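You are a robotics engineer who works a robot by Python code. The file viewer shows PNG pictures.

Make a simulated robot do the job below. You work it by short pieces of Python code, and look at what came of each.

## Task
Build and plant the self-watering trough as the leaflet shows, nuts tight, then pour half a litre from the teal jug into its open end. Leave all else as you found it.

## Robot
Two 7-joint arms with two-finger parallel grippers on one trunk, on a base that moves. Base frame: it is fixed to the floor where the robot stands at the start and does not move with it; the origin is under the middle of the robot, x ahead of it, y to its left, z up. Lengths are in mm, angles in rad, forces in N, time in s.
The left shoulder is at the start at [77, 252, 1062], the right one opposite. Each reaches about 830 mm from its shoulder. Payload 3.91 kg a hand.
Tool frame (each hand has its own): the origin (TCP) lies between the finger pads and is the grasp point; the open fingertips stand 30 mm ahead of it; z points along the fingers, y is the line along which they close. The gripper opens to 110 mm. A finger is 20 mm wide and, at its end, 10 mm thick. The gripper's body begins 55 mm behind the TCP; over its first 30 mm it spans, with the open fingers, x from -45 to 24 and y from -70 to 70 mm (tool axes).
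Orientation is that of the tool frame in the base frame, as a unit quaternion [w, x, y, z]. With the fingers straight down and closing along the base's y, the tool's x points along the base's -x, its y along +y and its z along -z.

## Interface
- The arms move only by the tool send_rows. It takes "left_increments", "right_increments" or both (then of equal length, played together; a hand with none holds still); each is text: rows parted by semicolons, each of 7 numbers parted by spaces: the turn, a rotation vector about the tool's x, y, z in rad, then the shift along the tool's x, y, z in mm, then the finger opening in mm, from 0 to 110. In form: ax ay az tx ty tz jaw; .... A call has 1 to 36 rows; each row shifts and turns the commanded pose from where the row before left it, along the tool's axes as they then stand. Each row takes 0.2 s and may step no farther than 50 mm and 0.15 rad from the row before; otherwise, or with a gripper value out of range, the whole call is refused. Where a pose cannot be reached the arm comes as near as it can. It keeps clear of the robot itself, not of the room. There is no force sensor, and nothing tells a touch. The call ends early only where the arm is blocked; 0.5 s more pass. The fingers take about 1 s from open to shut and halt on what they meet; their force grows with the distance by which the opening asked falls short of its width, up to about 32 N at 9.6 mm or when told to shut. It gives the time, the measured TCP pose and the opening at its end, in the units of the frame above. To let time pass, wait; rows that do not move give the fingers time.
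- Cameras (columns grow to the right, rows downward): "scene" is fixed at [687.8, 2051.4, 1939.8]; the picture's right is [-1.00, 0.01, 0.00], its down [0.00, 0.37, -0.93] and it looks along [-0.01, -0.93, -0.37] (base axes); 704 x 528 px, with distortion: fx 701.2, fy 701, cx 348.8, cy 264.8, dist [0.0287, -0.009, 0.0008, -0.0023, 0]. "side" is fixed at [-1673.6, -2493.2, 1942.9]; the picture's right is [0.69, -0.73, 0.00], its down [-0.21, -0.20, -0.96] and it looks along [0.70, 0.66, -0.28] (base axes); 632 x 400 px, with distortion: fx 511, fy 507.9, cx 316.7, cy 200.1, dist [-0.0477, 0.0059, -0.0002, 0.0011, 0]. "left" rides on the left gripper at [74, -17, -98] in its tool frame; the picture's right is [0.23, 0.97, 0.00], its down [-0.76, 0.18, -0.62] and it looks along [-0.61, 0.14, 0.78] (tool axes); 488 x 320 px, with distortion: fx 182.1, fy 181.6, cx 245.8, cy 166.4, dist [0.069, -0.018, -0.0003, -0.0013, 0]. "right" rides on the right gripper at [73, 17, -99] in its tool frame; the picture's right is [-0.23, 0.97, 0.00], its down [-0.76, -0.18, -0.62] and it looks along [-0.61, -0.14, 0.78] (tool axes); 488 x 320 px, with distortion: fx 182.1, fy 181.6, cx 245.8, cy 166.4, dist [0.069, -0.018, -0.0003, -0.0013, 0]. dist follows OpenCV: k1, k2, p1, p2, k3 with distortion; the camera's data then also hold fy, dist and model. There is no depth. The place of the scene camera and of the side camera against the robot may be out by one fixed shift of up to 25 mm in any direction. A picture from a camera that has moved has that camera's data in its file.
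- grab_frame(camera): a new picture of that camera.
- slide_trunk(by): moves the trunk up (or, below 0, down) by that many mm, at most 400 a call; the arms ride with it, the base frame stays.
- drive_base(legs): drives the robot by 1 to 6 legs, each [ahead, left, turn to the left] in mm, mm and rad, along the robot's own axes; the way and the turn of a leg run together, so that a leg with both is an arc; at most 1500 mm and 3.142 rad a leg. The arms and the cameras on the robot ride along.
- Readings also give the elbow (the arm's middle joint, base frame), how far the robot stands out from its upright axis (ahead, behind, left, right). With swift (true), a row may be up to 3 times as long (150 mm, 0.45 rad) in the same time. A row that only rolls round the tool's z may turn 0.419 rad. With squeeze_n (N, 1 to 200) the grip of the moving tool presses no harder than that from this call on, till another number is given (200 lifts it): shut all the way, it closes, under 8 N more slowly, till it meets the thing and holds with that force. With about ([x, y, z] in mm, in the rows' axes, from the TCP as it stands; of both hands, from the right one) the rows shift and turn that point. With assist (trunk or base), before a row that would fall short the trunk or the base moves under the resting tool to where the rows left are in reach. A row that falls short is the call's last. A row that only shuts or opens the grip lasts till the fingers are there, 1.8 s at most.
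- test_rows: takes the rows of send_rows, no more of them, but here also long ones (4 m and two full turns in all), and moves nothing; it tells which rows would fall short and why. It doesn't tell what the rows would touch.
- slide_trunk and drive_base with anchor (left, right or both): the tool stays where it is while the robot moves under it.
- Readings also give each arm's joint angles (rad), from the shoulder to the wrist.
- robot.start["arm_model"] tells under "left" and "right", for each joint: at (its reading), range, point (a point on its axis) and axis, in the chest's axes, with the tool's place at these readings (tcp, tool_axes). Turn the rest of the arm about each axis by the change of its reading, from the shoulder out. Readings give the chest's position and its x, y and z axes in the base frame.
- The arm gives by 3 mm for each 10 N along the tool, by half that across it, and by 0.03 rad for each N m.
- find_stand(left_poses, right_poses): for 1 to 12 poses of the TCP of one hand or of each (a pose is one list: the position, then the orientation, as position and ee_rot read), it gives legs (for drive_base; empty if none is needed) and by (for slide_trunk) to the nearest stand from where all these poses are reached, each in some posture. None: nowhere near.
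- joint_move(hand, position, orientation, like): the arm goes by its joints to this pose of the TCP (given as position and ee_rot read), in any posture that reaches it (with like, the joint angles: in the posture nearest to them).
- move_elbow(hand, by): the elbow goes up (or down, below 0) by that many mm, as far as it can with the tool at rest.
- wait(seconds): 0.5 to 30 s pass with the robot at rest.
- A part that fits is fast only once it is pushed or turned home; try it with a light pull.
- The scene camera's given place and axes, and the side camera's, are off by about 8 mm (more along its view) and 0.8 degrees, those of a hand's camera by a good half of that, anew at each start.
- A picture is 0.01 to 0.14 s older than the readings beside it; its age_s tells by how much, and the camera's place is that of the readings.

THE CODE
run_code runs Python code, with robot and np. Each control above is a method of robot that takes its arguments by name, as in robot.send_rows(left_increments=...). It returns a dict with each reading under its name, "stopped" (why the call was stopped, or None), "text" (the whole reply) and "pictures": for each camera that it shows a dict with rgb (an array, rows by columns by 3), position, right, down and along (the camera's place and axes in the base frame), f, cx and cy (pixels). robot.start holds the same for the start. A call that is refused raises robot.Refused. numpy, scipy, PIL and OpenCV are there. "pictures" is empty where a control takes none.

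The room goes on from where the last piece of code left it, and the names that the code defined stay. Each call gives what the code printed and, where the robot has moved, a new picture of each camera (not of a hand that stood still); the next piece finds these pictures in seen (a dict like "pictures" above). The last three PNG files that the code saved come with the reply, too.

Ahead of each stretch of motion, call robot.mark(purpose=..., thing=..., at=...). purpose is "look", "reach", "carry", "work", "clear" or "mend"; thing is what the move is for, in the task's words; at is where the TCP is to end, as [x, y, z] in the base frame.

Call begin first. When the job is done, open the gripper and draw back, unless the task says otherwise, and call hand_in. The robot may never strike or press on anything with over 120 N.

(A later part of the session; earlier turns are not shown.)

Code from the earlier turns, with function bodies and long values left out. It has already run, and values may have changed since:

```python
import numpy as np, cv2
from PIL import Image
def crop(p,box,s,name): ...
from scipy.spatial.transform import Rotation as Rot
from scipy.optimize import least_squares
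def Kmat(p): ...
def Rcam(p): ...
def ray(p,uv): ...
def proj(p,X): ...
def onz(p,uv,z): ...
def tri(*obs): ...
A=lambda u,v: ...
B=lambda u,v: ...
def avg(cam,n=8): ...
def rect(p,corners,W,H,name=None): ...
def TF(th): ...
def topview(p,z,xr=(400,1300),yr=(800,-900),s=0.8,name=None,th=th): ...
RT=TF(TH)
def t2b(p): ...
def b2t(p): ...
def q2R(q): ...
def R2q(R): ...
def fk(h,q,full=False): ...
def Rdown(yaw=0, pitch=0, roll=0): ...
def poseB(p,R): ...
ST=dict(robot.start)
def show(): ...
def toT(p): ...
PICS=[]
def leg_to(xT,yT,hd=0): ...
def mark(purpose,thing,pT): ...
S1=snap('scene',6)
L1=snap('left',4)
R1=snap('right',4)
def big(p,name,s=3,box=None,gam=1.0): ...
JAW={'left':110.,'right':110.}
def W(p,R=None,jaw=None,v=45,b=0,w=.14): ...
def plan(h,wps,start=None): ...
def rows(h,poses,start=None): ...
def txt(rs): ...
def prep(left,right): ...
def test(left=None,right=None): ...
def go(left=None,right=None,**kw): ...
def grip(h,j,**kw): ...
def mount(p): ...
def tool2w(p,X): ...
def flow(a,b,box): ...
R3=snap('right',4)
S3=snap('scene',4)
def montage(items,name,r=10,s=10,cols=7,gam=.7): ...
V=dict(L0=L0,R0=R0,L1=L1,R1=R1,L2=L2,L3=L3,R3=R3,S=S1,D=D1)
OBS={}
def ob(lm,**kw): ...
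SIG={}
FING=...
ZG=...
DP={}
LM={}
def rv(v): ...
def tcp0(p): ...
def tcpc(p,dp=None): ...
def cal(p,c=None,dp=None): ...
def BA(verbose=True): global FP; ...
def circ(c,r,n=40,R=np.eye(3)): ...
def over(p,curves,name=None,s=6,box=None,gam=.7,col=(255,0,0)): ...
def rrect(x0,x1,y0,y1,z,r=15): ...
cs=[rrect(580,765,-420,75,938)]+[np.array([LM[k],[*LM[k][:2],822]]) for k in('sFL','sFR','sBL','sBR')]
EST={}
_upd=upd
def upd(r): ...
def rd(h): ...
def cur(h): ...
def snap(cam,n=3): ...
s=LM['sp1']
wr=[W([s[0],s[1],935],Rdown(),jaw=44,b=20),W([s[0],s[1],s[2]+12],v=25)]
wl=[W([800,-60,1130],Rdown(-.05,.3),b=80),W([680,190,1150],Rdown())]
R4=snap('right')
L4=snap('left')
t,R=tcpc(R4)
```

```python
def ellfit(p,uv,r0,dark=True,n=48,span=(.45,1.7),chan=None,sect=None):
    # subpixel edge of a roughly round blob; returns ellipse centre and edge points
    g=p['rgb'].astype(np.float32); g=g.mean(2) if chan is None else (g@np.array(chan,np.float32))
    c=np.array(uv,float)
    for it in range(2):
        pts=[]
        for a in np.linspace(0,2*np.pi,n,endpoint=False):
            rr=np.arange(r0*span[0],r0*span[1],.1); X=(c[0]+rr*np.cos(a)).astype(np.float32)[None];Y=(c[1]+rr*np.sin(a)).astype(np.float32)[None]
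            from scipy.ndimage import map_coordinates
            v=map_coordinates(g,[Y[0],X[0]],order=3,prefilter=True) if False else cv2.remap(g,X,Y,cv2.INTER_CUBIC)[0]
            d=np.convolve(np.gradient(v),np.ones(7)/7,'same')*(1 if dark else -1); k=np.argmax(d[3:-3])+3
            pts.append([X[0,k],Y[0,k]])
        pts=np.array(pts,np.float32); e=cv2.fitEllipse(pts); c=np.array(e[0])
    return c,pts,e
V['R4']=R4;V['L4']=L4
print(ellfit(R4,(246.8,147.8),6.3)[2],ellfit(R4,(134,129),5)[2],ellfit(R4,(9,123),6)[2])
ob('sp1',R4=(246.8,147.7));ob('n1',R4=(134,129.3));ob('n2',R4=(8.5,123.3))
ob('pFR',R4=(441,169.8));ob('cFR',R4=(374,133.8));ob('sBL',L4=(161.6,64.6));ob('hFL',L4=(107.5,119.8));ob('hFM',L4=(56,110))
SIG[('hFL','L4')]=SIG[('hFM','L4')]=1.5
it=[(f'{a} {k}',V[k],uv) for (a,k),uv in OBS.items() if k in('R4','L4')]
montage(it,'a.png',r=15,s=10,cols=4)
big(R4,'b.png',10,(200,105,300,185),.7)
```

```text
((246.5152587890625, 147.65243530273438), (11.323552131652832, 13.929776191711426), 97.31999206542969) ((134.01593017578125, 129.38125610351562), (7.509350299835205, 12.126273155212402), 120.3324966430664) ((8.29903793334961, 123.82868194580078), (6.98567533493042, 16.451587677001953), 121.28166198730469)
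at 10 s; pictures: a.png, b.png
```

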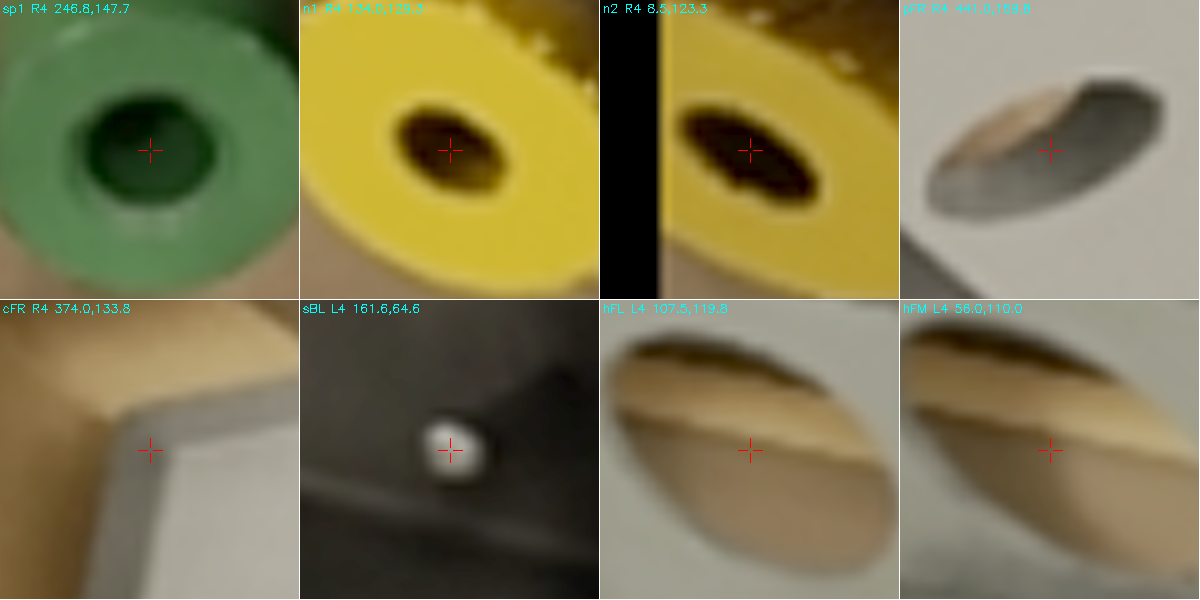

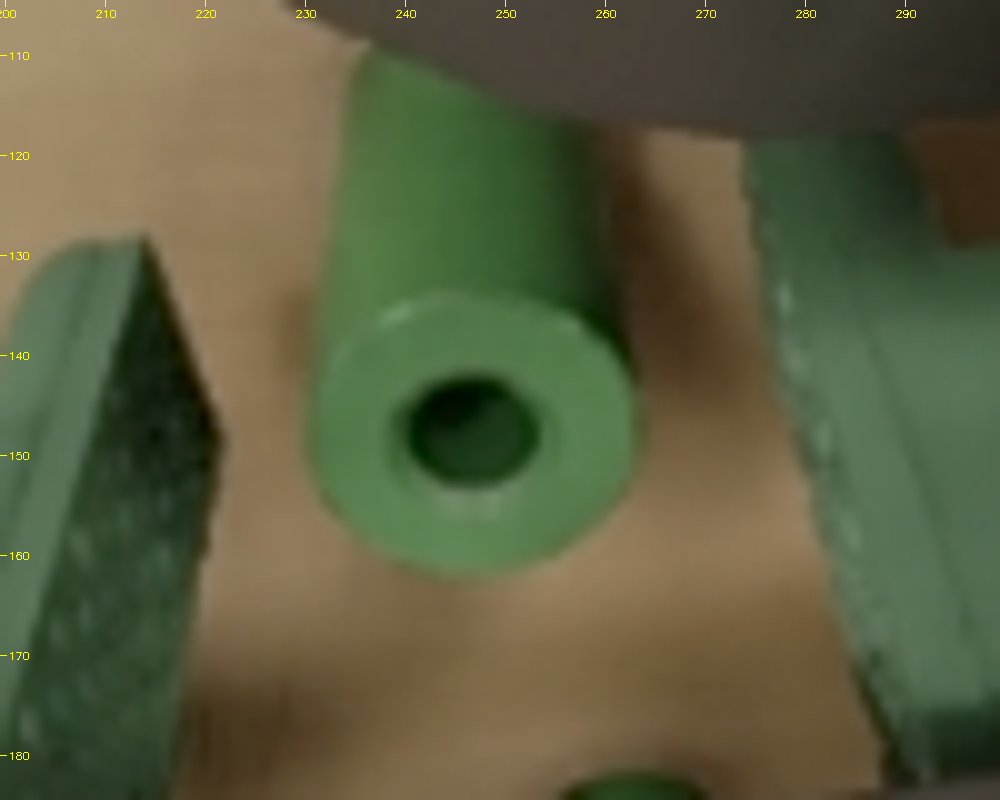

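```python
ob('sp1',R4=(246.7,148.2));ob('n1',R4=(134,129.4));ob('n2',R4=(8.4,124));ob('pFR',R4=(440.6,169.9));ob('cFR',R4=(376.2,133.9));ob('sBL',L4=(162.1,64.9))
FING[('R4',1,-1)]=(213.7,127.7);FING[('R4',-1,-1)]=(222,148.6)
BA()
t,R=tcpc(R4);print(t,R.T@(LM['sp1']-t))
# rim height from the back rim's outer edge seen in R4, R3, R1
def edge_x(p,uvs,z): return np.array([onz(cal(p),uv,z) for uv in uvs]).round(1)
for z in(935,940,945):
    print(z,edge_x(R4,[(300,115.7),(390,94.5)],z)[:,0],edge_x(R3,[(360,32),(480,1)],z)[:,0],edge_x(R1,[(300,153),(440,122)],z)[:,0],edge_x(L1,[(100,112),(240,145)],z)[:,0], edge_x(R4,[(178,48)],z)[:,1],edge_x(R1,[(236,100)],z)[:,1])
```

```text
big cFR R3 [0.64 0.67]
cost 31.0 n 124 FP [-0.13  0.92  0.21]
left [-0.89 -0.39 -7.95  1.89  2.89  4.  ] +- [0.7 0.5 1.1 3.3 2.  1.4]
right [-5.43 -0.76 -0.51 -2.6  -1.86  1.32] +- [0.6 0.4 1.2 2.9 2.1 1.8]
scene [ -2.44   6.8    7.97 -14.5   -2.93   5.43] +- [8.8 8.3 8.6 2.7 3.  3.3]
side [ -2.94 -19.66 -15.28   0.49  -0.74  -0.4 ] +- [12.7 13.4 15.5  4.4  4.3  5.3]
cBL [955.2  19.  903.7] [1.4 1.3 1.3]
cFL [801.3  18.2 903.7] [1.3 1.1 1.3]
cFR [ 802.9 -343.2  903.7] [0.8 0.5 1.3]
cupR3 [ 689.5 -555.6  884.4] [2.1 3.  4.1]
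gauge [ 610.1 -639.5  972.2] [1.3 5.1 4.1]
hFL [838.5 -77.7 903.7] [1.6 1.3 1.3]
hFM [ 839.8 -163.6  903.7] [2.1 1.7 1.3]
lBL [990.2  49.  914.7] [1.5 1.6 1.4]
lBR [ 991.5 -371.4  914.7] [1.6 1.2 1.4]
lTL [1137.    47.  1175.2] [2.3 1.6 1.1]
lTR [1138.1 -369.1 1175.2] [2.5 1.7 1.1]
n1 [ 799.  -506.3  833.2] [0.9 0.7 1.6]
n2 [ 771.9 -602.   833.2] [0.9 1.2 1.6]
pBL [923.6 -16.6 903.8] [1.3 1.1 1.3]
pBR [ 925.  -306.3  903.8] [1.2 0.8 1.3]
pFL [833.6 -18.  903.7] [1.4 1.  1.3]
pFR [ 834.5 -307.   903.8] [0.8 0.5 1.3]
pG [ 879.6 -306.6  903.8] [1.  0.7 1.3]
sBL [716.4  26.2 890.6] [1.1 0.8 1.4]
sBR [ 717.5 -262.8  904.5] [0.8 0.6 1.4]
sFL [625.8  24.6 904.5] [1.  0.9 1.4]
sFR [ 628.2 -263.7  890.6] [0.8 0.6 1.4]
sp1 [ 815.4 -408.7  873.2] [0.9 0.5 1.5]
sp2 [ 878.9 -471.9  873.2] [1.1 0.7 1.5]
sp3 [ 867.8 -540.6  873.2] [1.4 1.1 1.5]
sp4 [ 911.9 -410.   873.2] [1.5 1.  1.5]
[ 814.53 -408.94  882.47] [-0.9   0.26  9.28]
935 [769.7 769.6] [770.5 771.8] [768.9 760.3] [758.6 766.9] [-407.9] [-408.3]
940 [767.2 767.1] [769.7 770.9] [765.1 756.8] [755.7 763.8] [-406.3] [-407.6]
945 [764.7 764.7] [768.8 770. ] [761.4 753.2] [752.7 760.8] [-404.6] [-407.]
at 10 s; pictures: none, as the robot has not moved
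```

```python
def go(left=None,right=None,check=True,**kw):
    rs,n=prep(left,right)
    if check:
        t=robot.test_rows(**{h+'_increments':txt(v[:36]) for h,v in rs.items()})
        if 'every row is in reach' not in t['text']: raise Exception('not moved: '+t['text'])
    for i in range(0,n,36):
        r=upd(robot.send_rows(**{h+'_increments':txt(v[i:i+36]) for h,v in rs.items()},**kw))
        for h,v in rs.items(): JAW[h]=v[min(i+35,n-1)][6]
        if r.get('stopped'): print(r['text']); break
    for h,w in(('left',left),('right',right)):
        if w:
            p,R=cur(h); Rt=[x['R'] for x in w if x['R'] is not None]
            print(h,n,'rows at',p.round(1),'err',(p-w[-1]['p']).round(1),'rot',Rot.from_matrix(R@Rt[-1].T).as_rotvec().round(3)*1000 if Rt else '','jaw',ST[h+'_opening'],'t',ST['time_s'])
    return r
def grip(h,j,**kw):
    e=dict(EST); r=upd(robot.send_rows(**{h+'_increments':txt([[0]*6+[j]])},**kw)); JAW[h]=j; EST.update(e); print(h,'jaw',ST[h+'_opening'],rd(h)[0].round(1)); return r
EST['right']=tcpc(R4)
grip('right',0)
R5=snap('right');EST['right']=tcpc(R4)
p=cur('right')[0]; s=LM['sFR']
wr=[W([p[0],p[1],1030],Rdown(),b=45),W([s[0],s[1],1030],b=30),W([s[0],s[1],s[2]+35+64],v=25)]
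mark('carry','spacer',wr[-1]['p'])
go(right=wr)
R6=snap('right')
Image.fromarray(np.hstack([big(R5,None,7,(200,60,300,185),.7),big(R6,None,7,(200,60,300,185),.6)])).save('a.png')
```

```text
right jaw 22.6 [ 814.2 -409.4  883.6]
right 10 rows at [ 629.2 -262.7  992. ] err [1.  1.  2.4] rot [ 2.  0. -5.] jaw 22.6 t 13.0
at 13 s; pictures: scene, right, side, a.png
```

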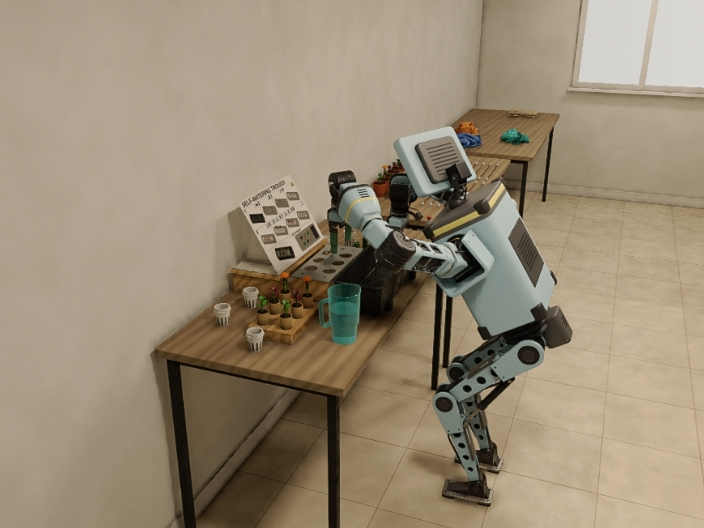

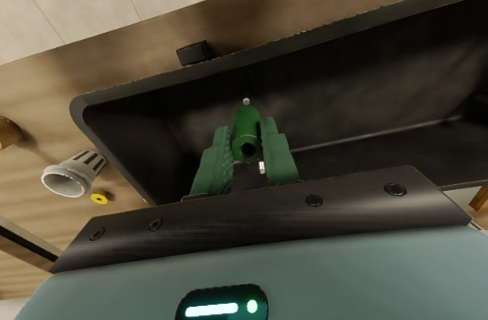

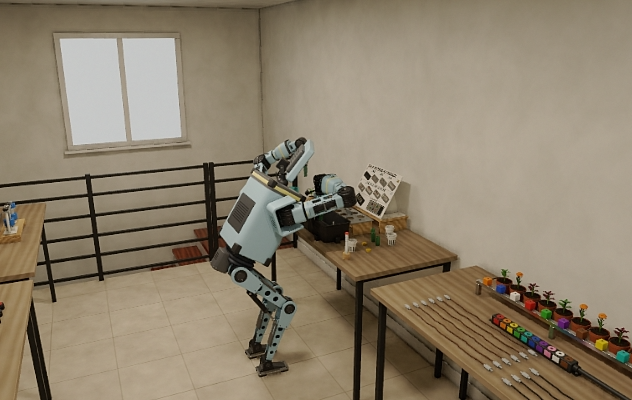

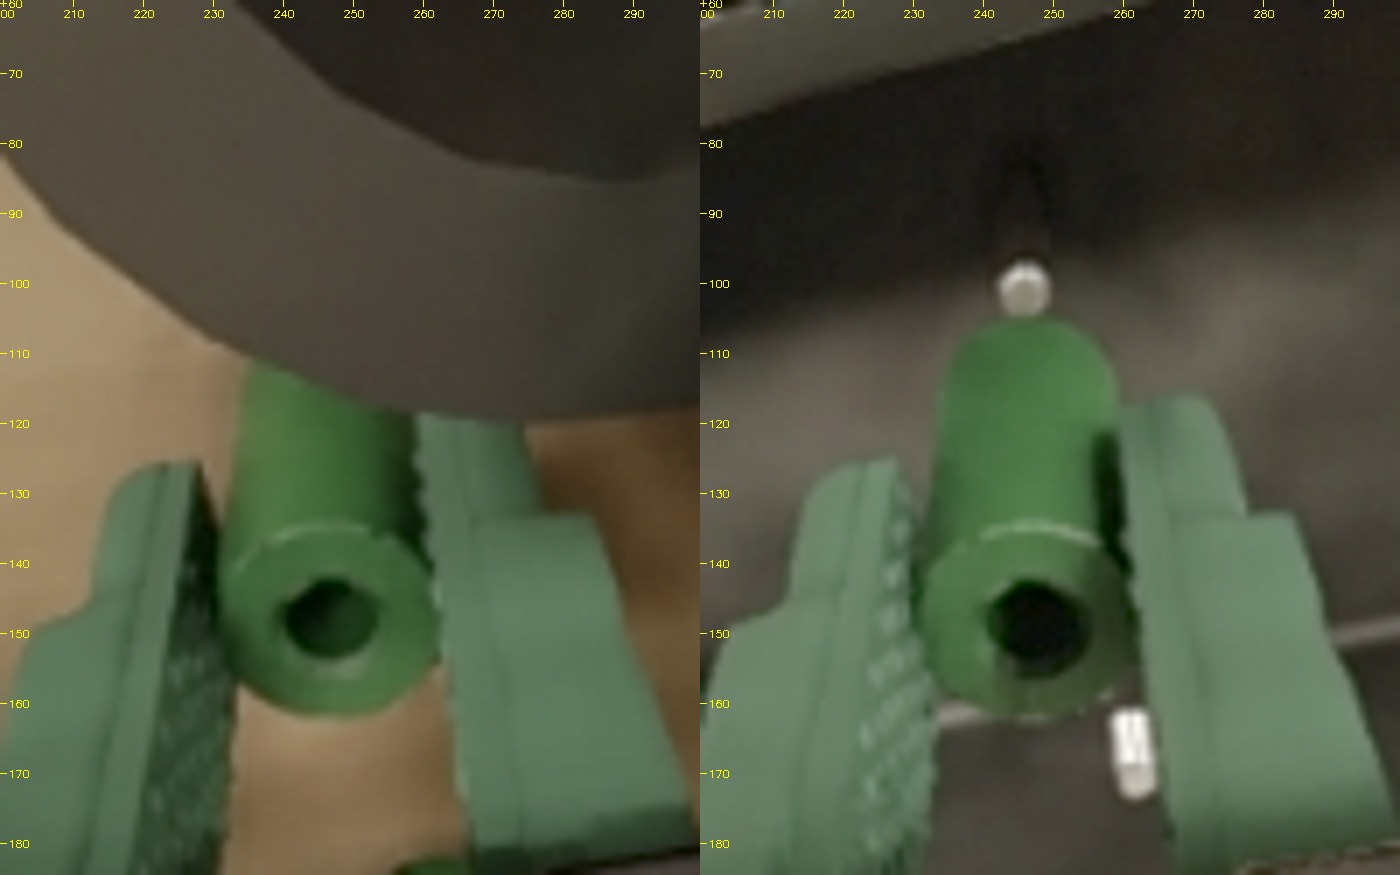

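```python
from scipy.ndimage import map_coordinates, gaussian_filter1d
def edges(p,X,chan,sign,srch=2.5):
    # X: Nx3 model curve; search along image normals; sign=+1: channel rises to the right-hand normal, 0: any
    q=cal(p); u=proj(q,X); t=np.gradient(u,axis=0); t/=np.linalg.norm(t,axis=1)[:,None]; n=np.c_[t[:,1],-t[:,0]]
    s=np.arange(-srch-1,srch+1.01,.1); P=u[:,None]+n[:,None]*s[None,:,None]
    im=p['rgb'].astype(float)
    if chan is None:
        v=np.stack([map_coordinates(im[...,c],[P[...,1],P[...,0]],order=3,mode='nearest') for c in range(3)],-1); d=np.linalg.norm(gaussian_filter1d(v,3,axis=1,order=1),axis=2)
    else:
        v=map_coordinates(im@np.array(chan,float),[P[...,1],P[...,0]],order=3,mode='nearest'); d=gaussian_filter1d(v,3,axis=1,order=1); d=np.abs(d) if sign==0 else d*sign
    k=np.argmax(d[:,10:-10],1)+10
    return P[np.arange(len(u)),k], d[np.arange(len(u)),k]
def arc(c,r,a0,a1,n=30):
    a=np.radians(np.linspace(a0,a1,n)); return np.array(c)+np.c_[r*np.cos(a),r*np.sin(a),0*a]
def arcfit(p,c,r,arcs,chan=None,sign=0,free_r=False,srch=2.5,it=3):
    # horizontal circle at known height c[2]; arcs in degrees (0 = +x)
    c=np.array(c,float); q=cal(p)
    for i in range(it):
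        E=np.vstack([edges(p,arc(c,r,a0,a1),chan,sign,srch if i==0 else min(srch,1.5))[0] for a0,a1 in arcs]); X=np.array([onz(q,e,c[2]) for e in E])[:,:2]
        f=lambda x:np.linalg.norm(X-x[:2],axis=1)-(x[2] if free_r else r)
        s=least_squares(f,np.r_[c[:2],r] if free_r else c[:2],loss='soft_l1',f_scale=.2); c[:2]=s.x[:2]; r=s.x[2] if free_r else r
    return c,r,round(float(np.median(np.abs(s.fun))),2)
GREEN=[-1,1.4,-.4]
V['R6']=R6; ob('sFR',R6=(245.8,101.2)); ob('sBR',R6=(261.8,171)); ob('n1',R6=(98.7,197.3))
BA(['sFR','sBR','n1','sp1'])
t,R=tcpc(R6); print(t)
top=arcfit(R6,t+R@[-.9,.2,9.3],11.5,[(-60,60),(130,230)],None,0,True);print(top,R.T@(top[0]-t))
for L in(53,55):
    bot=arcfit(R6,t+R@[-.9,.2,9.3+L],11.5,[(105,255)],GREEN,0,True);print(bot,R.T@(bot[0]-t))
    bot=arcfit(R6,t+R@[-.9,.2,9.3+L],top[1],[(105,255)],GREEN,0);print(bot,R.T@(bot[0]-t))
st=arcfit(R6,LM['sFR'],3.5,[(-90,90)],[1,1,1],0,False);print(st, onz(cal(R6),(245.8,101.2),LM['sFR'][2]))
over(R6,[circ(top[0],top[1]),circ(bot[0],bot[1]),circ(LM['sFR'],3.7),circ(LM['sFR']-[0,0,67],3.7),circ(LM['sBR'],3.7)],'a.png',12,(215,70,285,180),.55)
```

```text
big cFR R3 [0.67 0.7 ]
  big n1 R6 [51.49  1.22]
cost 329.9 n 130 FP [-0.13  0.93  0.1 ]
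left [-0.87 -0.5  -8.11  1.76  3.57  4.51] +- [0.7 0.5 1.1 3.2 2.  1.4]
right [-5.5  -1.03 -0.69 -1.62 -0.26  0.24] +- [0.6 0.4 1.2 2.8 2.1 1.8]
scene [ -2.44   8.6    9.17 -14.76  -2.74   5.09] +- [8.7 8.2 8.6 2.7 3.  3.3]
side [ -2.96 -23.43 -16.33   1.06  -1.27  -0.31] +- [12.7 13.7 15.7  4.4  4.3  5.4]
sFR [ 628.1 -263.3  890.4] [0.7 0.5 1.4]
sBR [ 717.5 -262.6  904.8] [0.8 0.5 1.3]
n1 [ 798.9 -506.8  832.5] [0.9 0.7 1.6]
sp1 [ 815.4 -408.7  872.8] [0.9 0.5 1.5]
[ 628.41 -263.04  991.42]
(array([ 630.5 , -263.03,  982.12]), np.float64(12.078447817727346), 0.41) [-2.08  0.01  9.3 ]
(array([ 629.82, -263.01,  929.12]), np.float64(11.88284710540286), 0.06) [-1.41 -0.   62.3 ]
(array([ 630.05, -262.99,  929.12]), np.float64(12.078447817727346), 0.09) [-1.64  0.01 62.3 ]
(array([ 630.72, -263.19,  927.12]), np.float64(12.067585613577252), 0.09) [-2.31 -0.19 64.3 ]
(array([ 630.74, -263.19,  927.12]), np.float64(12.078447817727346), 0.08) [-2.33 -0.18 64.3 ]
(array([ 628.43, -263.01,  890.45]), 3.5, 0.22) [ 628.09 -263.02  890.45]
at 13 s; pictures: a.png
```

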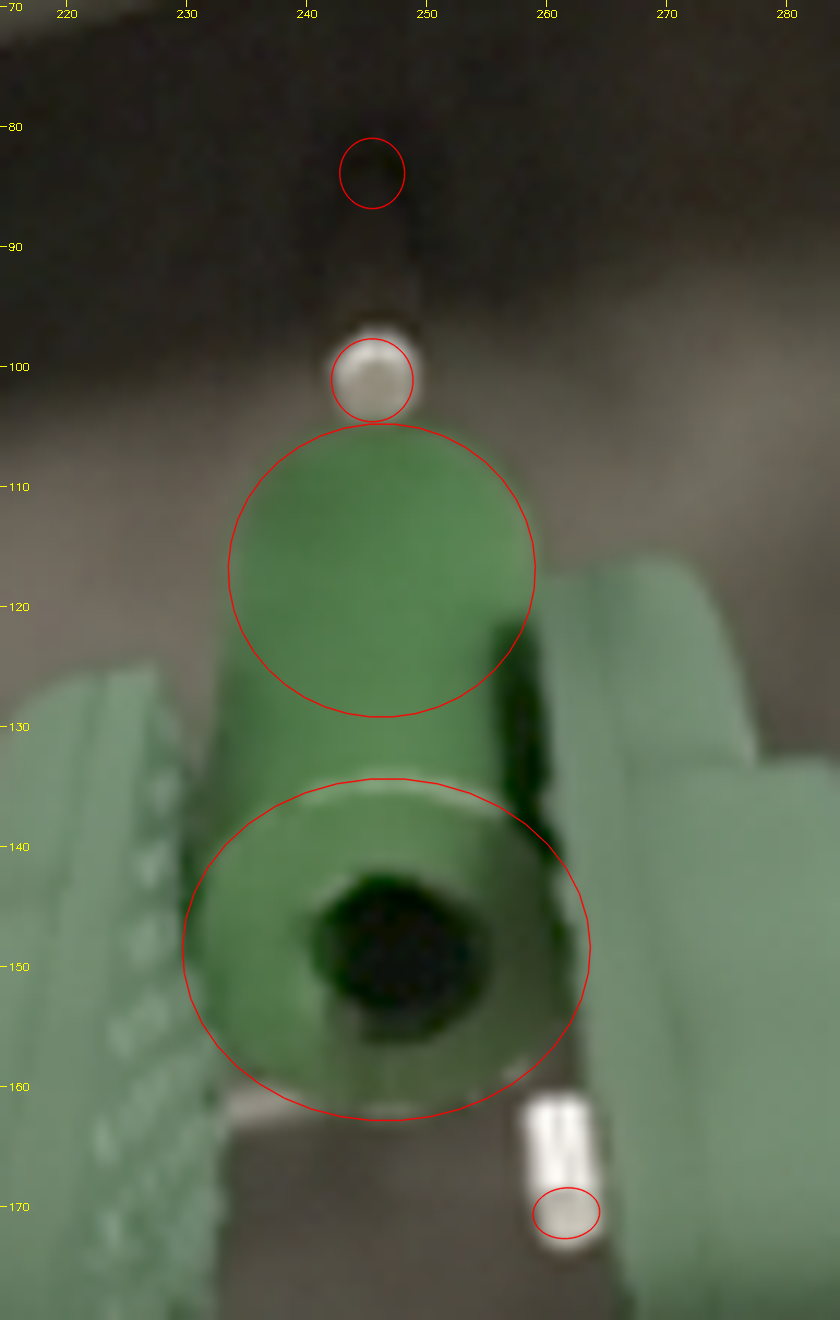

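```python
OBS[('n2','R6')]=OBS.pop(('n1','R6')); BA(['sFR','sBR','n1','n2','sp1'])
t,R=tcpc(R6); EST['right']=(t,R)
bot=arcfit(R6,t+R@[-2,0,9.3+54.3],12,[(105,255)],GREEN,0)[0]; s=onz(cal(R6),(245.8,101.3),LM['sFR'][2]); d=s-bot; print(bot,s,d)
mark('work','spacer',t+[d[0],d[1],d[2]-12])
go(right=[W(t+[d[0],d[1],d[2]+12],v=25,b=5),W(t+[d[0],d[1],d[2]-12],v=8)])
R7=snap('right');print(tcpc(R7)[0])
Image.fromarray(np.hstack([big(R6,None,7,(200,60,300,185),.6),big(R7,None,7,(200,60,300,185),.5)])).save('a.png')
```

```text
big cFR R3 [0.68 0.67]
cost 34.5 n 130 FP [-0.13  0.93  0.15]
left [-0.88 -0.48 -8.03  1.81  3.4   4.28] +- [0.7 0.5 1.1 3.2 2.  1.4]
right [-5.47 -0.81 -0.63 -2.09 -1.6   0.54] +- [0.6 0.4 1.2 2.6 2.  1.8]
scene [ -2.92   8.07   8.9  -14.7   -2.95   5.16] +- [8.7 8.2 8.6 2.7 3.  3.3]
side [ -3.13 -23.4  -16.45   1.08  -1.21  -0.4 ] +- [12.7 13.6 15.7  4.4  4.3  5.4]
sFR [ 628.1 -263.4  890.4] [0.7 0.5 1.4]
sBR [ 717.5 -262.7  904.7] [0.8 0.5 1.3]
n1 [ 799.1 -506.7  832.4] [0.9 0.7 1.6]
n2 [ 771.9 -602.9  832.4] [0.9 1.1 1.6]
sp1 [ 815.5 -408.7  872.8] [0.9 0.5 1.4]
[ 630.21 -263.26  927.92] [ 628.07 -263.21  890.41] [ -2.14   0.05 -37.5 ]
right 5 rows at [ 626.4 -264.4  942. ] err [ 0.2 -1.3 -0. ] rot  jaw 22.6 t 14.4
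[ 626.32 -264.53  941.88]
at 14 s; pictures: scene, right, side, a.png
```

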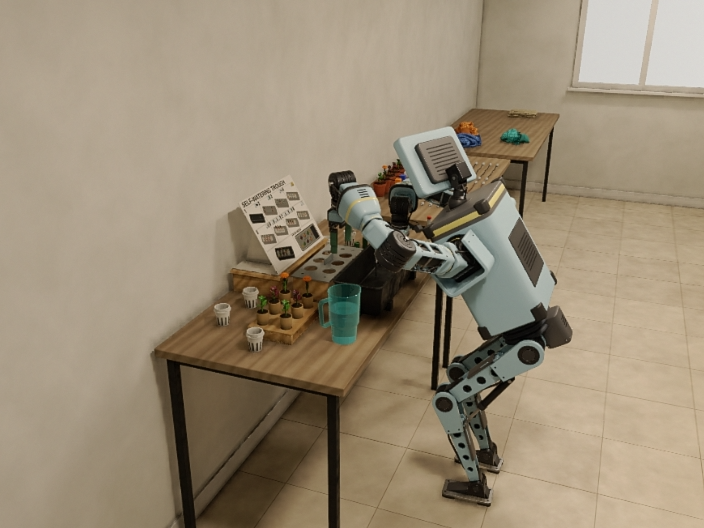

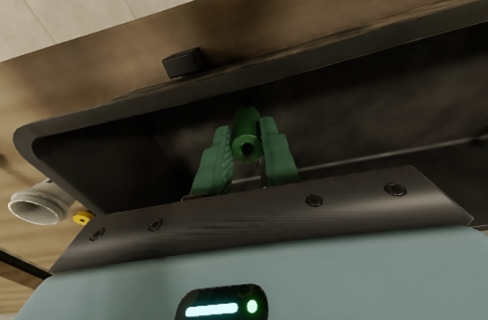

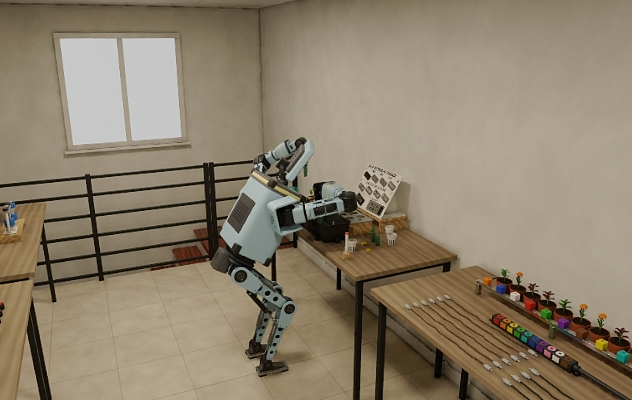

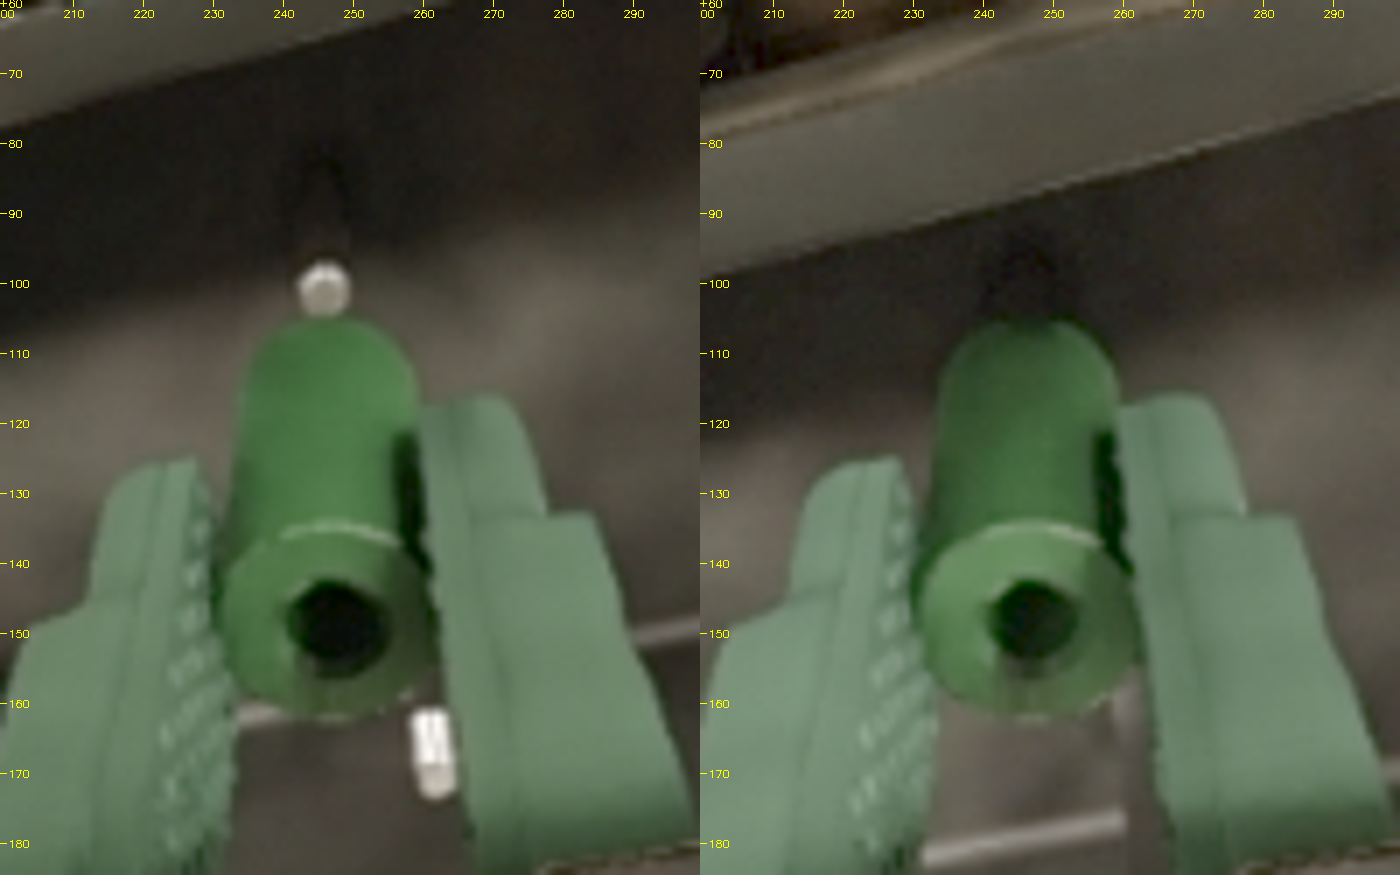

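```python
def zat(p,uv,xy):
    o,d=ray(cal(p),uv); k=np.dot(np.array(xy[:2])-o[:2],d[:2])/np.dot(d[:2],d[:2]); return (o+k*d)
print('floor',zat(S1,(375.5,275.0),LM['sBR']),zat(R1,(324.5,89.5),LM['sBR']),zat(L1,(134,73),LM['sBR']))
t=cur('right')[0]
go(right=[W([t[0],t[1]+.4,889.5],v=20)])
grip('right',40)
R8=snap('right')
big(R8,'a.png',7,(190,80,310,200),.55)
```

```text
floor [ 718.17 -262.49  827.97] [ 717.62 -262.82  829.72] [ 717.29 -262.88  832.73]
right 3 rows at [ 625.6 -263.4  893.2] err [-0.7  0.7  3.7] rot  jaw 22.6 t 15.4
right jaw 39.8 [ 625.3 -263.4  890.1]
at 16 s; pictures: scene, right, side, a.png
```

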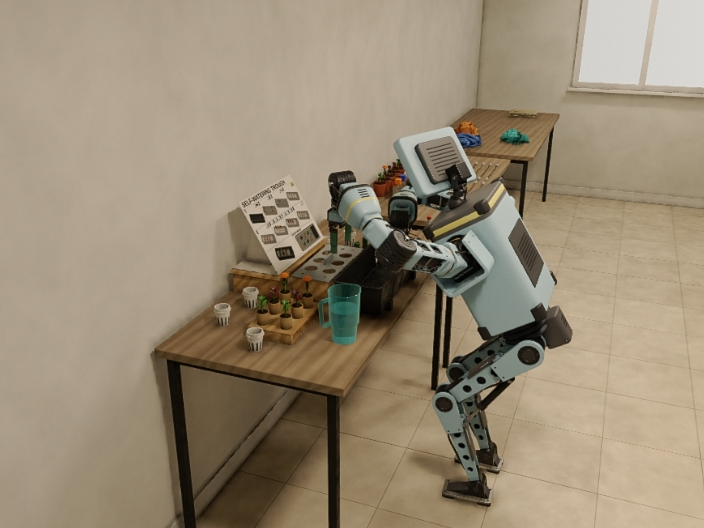

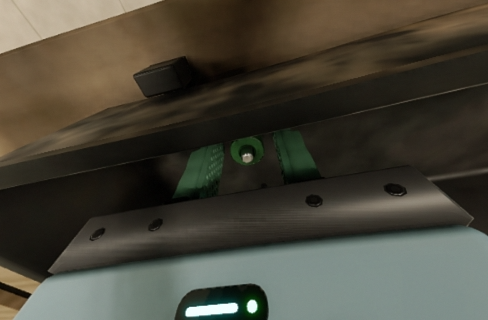

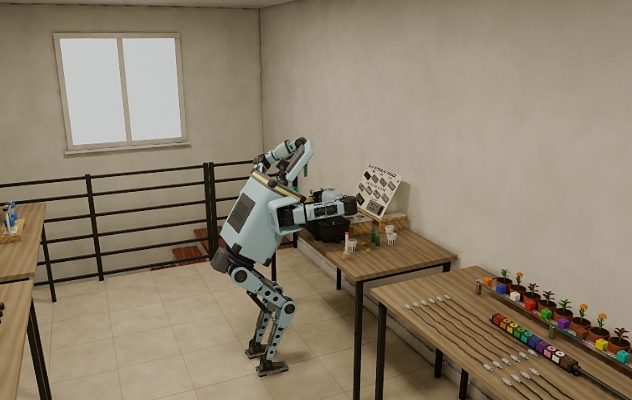

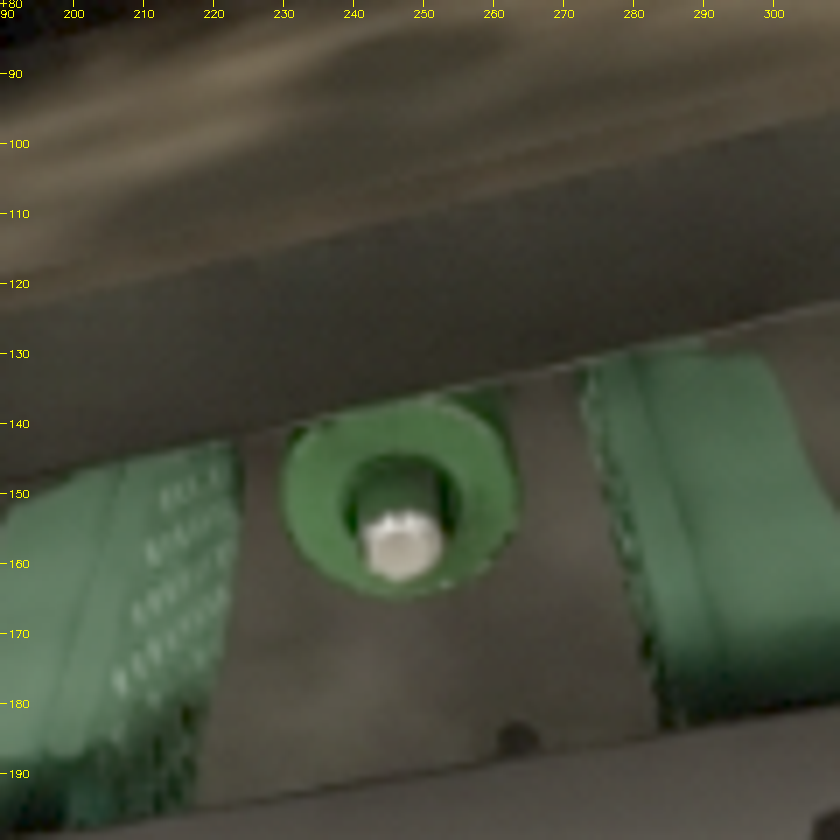

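```python
def to_spacer(k):
    p=cur('right')[0]; s=LM[k]
    mark('reach','spacer',[s[0],s[1],s[2]+10])
    go(right=[W([p[0],p[1],1005],Rdown(),jaw=44,b=35),W([s[0],s[1],1005],b=50),W([s[0],s[1],930],b=10),W([s[0],s[1],s[2]+10.5],v=25)])
    q=snap('right'); t,R=tcpc(q)
    c,pts,e=ellfit(q,proj(cal(q),s)[0],6.3); X=onz(cal(q),c+[0,.5],s[2]); print('hole',c,e[1],X,'tool',R.T@(X-t))
    return q,c+[0,.5]
R9,uv=to_spacer('sp4')
over(R9,[circ(LM[k],r) for k in('sp4','sp2','sp3') for r in(5,12)],'a.png',5,(60,40,400,210))
```

```text
right 13 rows at [ 915.2 -408.8  880.4] err [ 3.1  1.2 -2.9] rot [2. 2. 3.] jaw 43.5 t 18.9
hole [241.87 146.12] (12.067492485046387, 14.687317848205566) [ 912.68 -410.9   872.83] tool [ 2.08 -2.42  7.67]
at 19 s; pictures: scene, right, side, a.png
```

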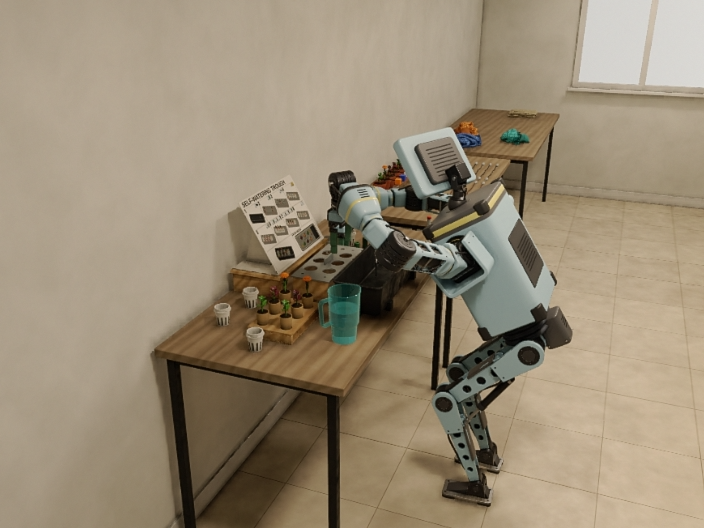

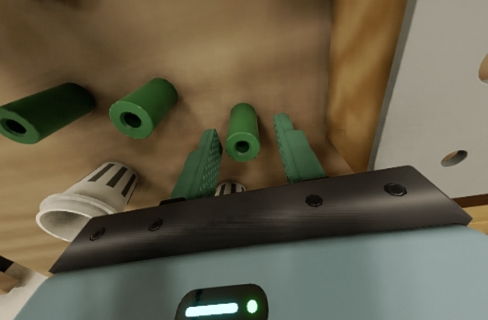

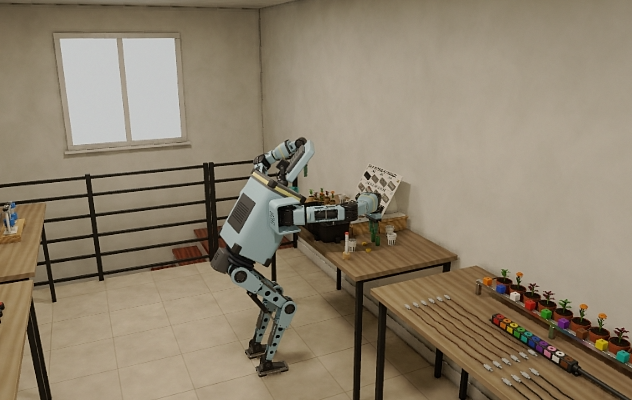

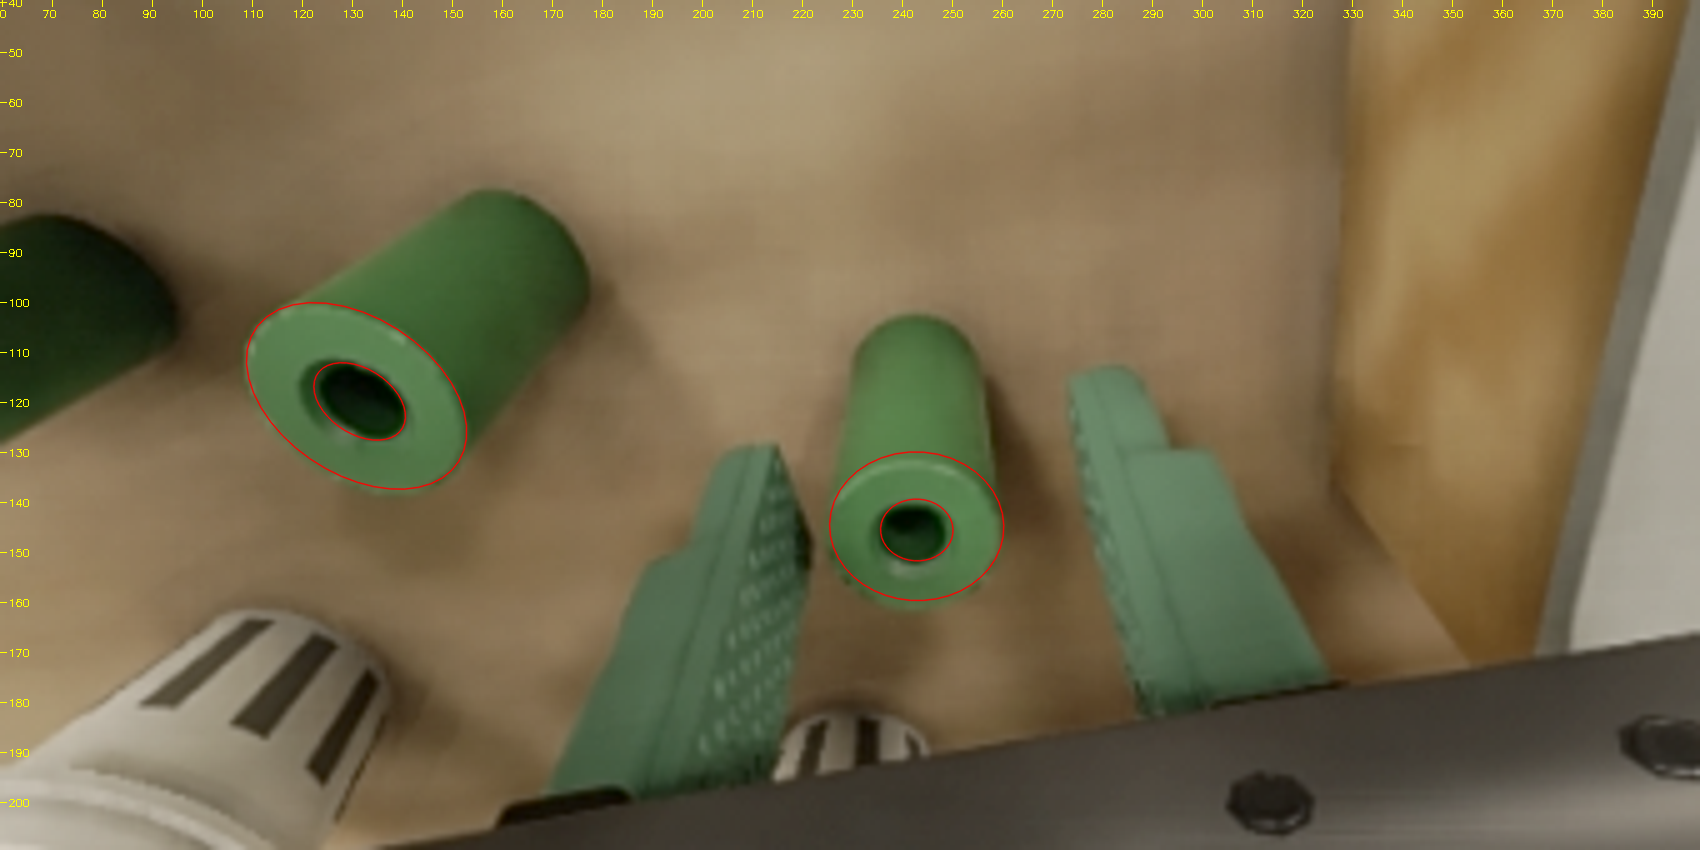

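```python
V['R9']=R9; ob('sp4',R9=tuple(uv)); ob('sp2',R9=(130.8,119.9)); ob('pBR',R9=(454.3,158.3))
c,_,e=ellfit(R9,(13,127),7); print(c,e); ob('sp3',R9=(13,127.3)); SIG[('sp3','R9')]=.8
BA(['sp2','sp3','sp4','pBR','sBR'])
def close_on(h,d,pre,j=0,**kw):
    # small centring shift (table frame) while the fingers close
    t,R=cur(h); dd=R.T@np.array(d,float)
    r=upd(robot.send_rows(**{h+'_increments':txt([[0,0,0,*dd,pre],[0]*6+[j]])},**kw)); JAW[h]=j; print(h,'jaw',ST[h+'_opening'],rd(h)[0].round(1))
def carry_spacer(stud,gap=35,via=None):
    p=cur('right')[0]; s=LM[stud]; zt=max(1030,s[2]+gap+64+15)
    wr=[W([p[0],p[1],zt],Rdown(),b=45),W([s[0],s[1],zt],b=30),W([s[0],s[1],s[2]+gap+64],v=25)]
    mark('carry','spacer',wr[-1]['p']); go(right=wr); return snap('right')
def inhand_spacer(q):
    t,R=tcpc(q); o=[]
    for z in (7,13):
        top=arcfit(q,t+R@[0,0,z],12,[(-60,60),(130,230)],None,0,False,srch=4)[0]; bot=arcfit(q,t+R@[0,0,z+54.3],12,[(105,255)],GREEN,0,srch=4)[0]
        o.append((R.T@(top-t),R.T@(bot-t)))
    print('top/bot',o[0][0],o[0][1],o[1][0],o[1][1]); return o
t,R=tcpc(R9);EST['right']=(t,R); d=LM['sp4']+[0,0,10]-t; print(d)
close_on('right',d,32)
R10=snap('right'); print('tcp',tcpc(R10)[0], 'top z in tool',tcpc(R10)[0][2]-LM['sp4'][2])
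R11=carry_spacer('sBR')
inhand_spacer(R11)
Image.fromarray(np.hstack([big(R10,None,8,(205,70,295,180),.7),big(R11,None,8,(205,70,295,180),.55)])).save('a.png')
```

```text
[ 12.69 126.48] ((12.692911148071289, 126.47794342041016), (13.270183563232422, 21.964435577392578), 107.81932067871094)
  big cFR R3 [0.65 0.7 ]
cost 36.4 n 138 FP [-0.13  0.92  0.12]
left [-0.76 -0.4  -8.02  1.09  2.77  4.29] +- [0.7 0.4 1.1 3.1 1.8 1.4]
right [-5.42 -0.85 -0.55 -2.64 -1.28  0.87] +- [0.6 0.4 1.1 2.3 1.9 1.7]
scene [ -2.     7.18   8.21 -14.5   -2.73   5.35] +- [8.4 8.  8.5 2.6 2.9 3.3]
side [ -2.99 -22.46 -16.06   0.96  -1.11  -0.58] +- [12.6 13.2 15.6  4.4  4.3  5.3]
sp2 [ 878.9 -471.8  873.3] [0.8 0.5 1.3]
sp3 [ 868.3 -541.3  873.4] [0.9 0.9 1.3]
sp4 [ 912.3 -410.7  873.3] [0.9 0.5 1.3]
pBR [ 924.5 -306.   904. ] [0.9 0.6 1.2]
sBR [ 717.5 -262.8  905. ] [0.8 0.4 1.3]
[-2.6  -2.22  3.16]
right jaw 22.0 [ 911.4 -411.1  884.3]
tcp [ 910.93 -410.57  884.52] top z in tool 11.221025763401485
right 10 rows at [ 716.  -263.5 1009.5] err [-1.6 -0.7  5.5] rot [0. 0. 1.] jaw 22.0 t 22.1
top/bot [0.97 0.35 7.  ] [-0.09  0.25 61.3 ] [-2.58 -0.46 13.  ] [-2.09 -0.3  67.3 ]
at 22 s; pictures: scene, right, side, a.png
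```

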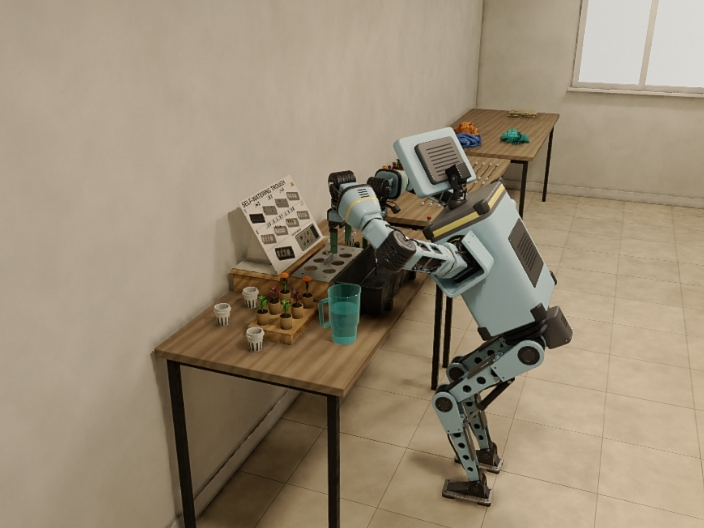

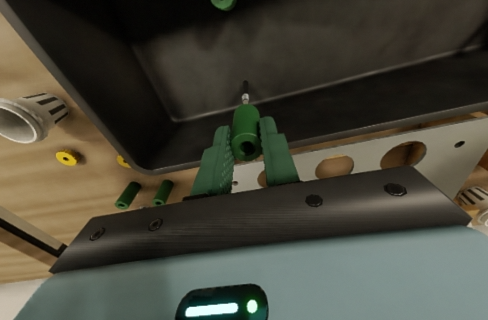

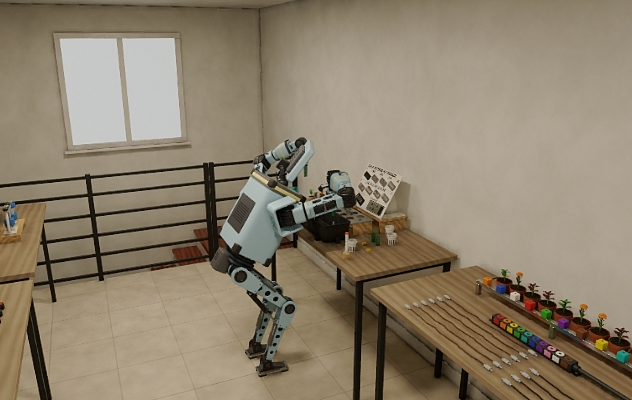

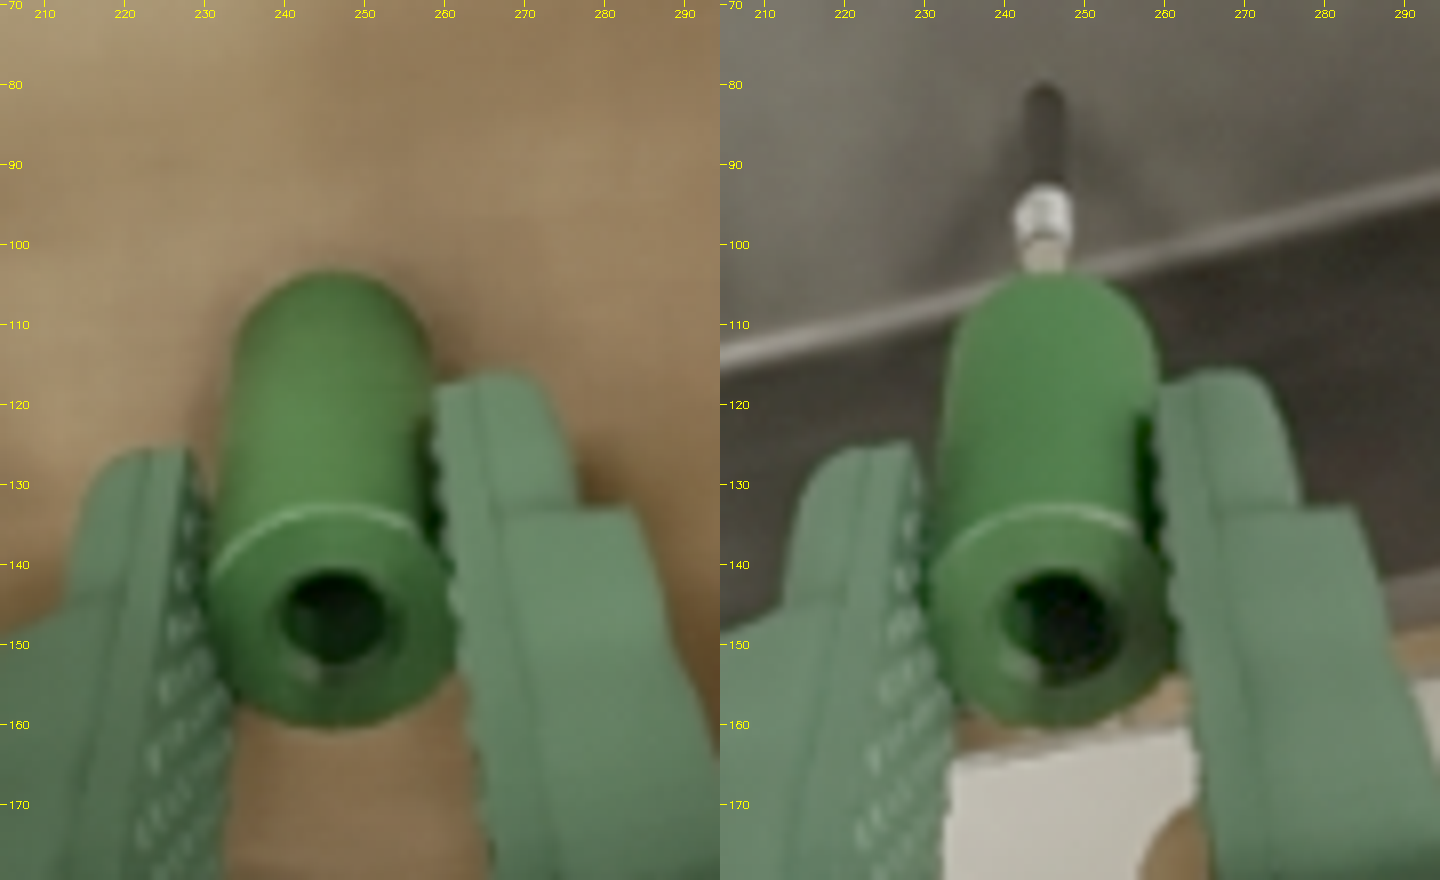

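```python
def loc(q,obs,sig=.35):
    def f(dp): return np.r_[((proj(cal(q,None,dp),[LM[a] for a in obs])-np.array(list(obs.values())))/sig).ravel(),dp/[.7,.7,.7,1,1,1]]
    s=least_squares(f,np.zeros(6)); DP[q['id']]=s.x; EST[q['cam']]=tcpc(q); print('loc',s.x,'res',(s.fun[:-6]*sig).round(1)); return tcpc(q)
def insert_spacer(q,stud,uv,ztop,eng=12):
    t,R=loc(q,{stud:uv})
    bot=arcfit(q,t+R@[-1,0,ztop+54.3],12,[(105,255)],GREEN,0,srch=3.5)[0]; s=onz(cal(q),uv,LM[stud][2]); d=s-bot; print(bot,s,d)
    mark('work','spacer',[t[0]+d[0],t[1]+d[1],883+ztop])
    go(right=[W(t+[d[0],d[1],d[2]+12],v=25,b=5),W(t+[d[0],d[1],d[2]-eng],v=8)])
    q2=snap('right');print(tcpc(q2)[0])
    Image.fromarray(np.hstack([big(q,None,7,(200,70,300,180),.6),big(q2,None,7,(200,70,300,180),.55)])).save('a.png'); return q2
R12=insert_spacer(R11,'sBR',(245.1,101.7),11)
```

```text
loc [ 0.38  0.81  0.06  0.17 -0.08  0.  ] res [0.2 0. ]
[ 717.79 -262.06  943.34] [ 717.42 -263.04  904.98] [ -0.37  -0.98 -38.35]
right 5 rows at [ 718.4 -264.9  955.5] err [ 2.4 -1.8 -2.8] rot  jaw 22.0 t 23.4
[ 717.01 -264.82  955.  ]
at 23 s; pictures: scene, right, side, a.png
```

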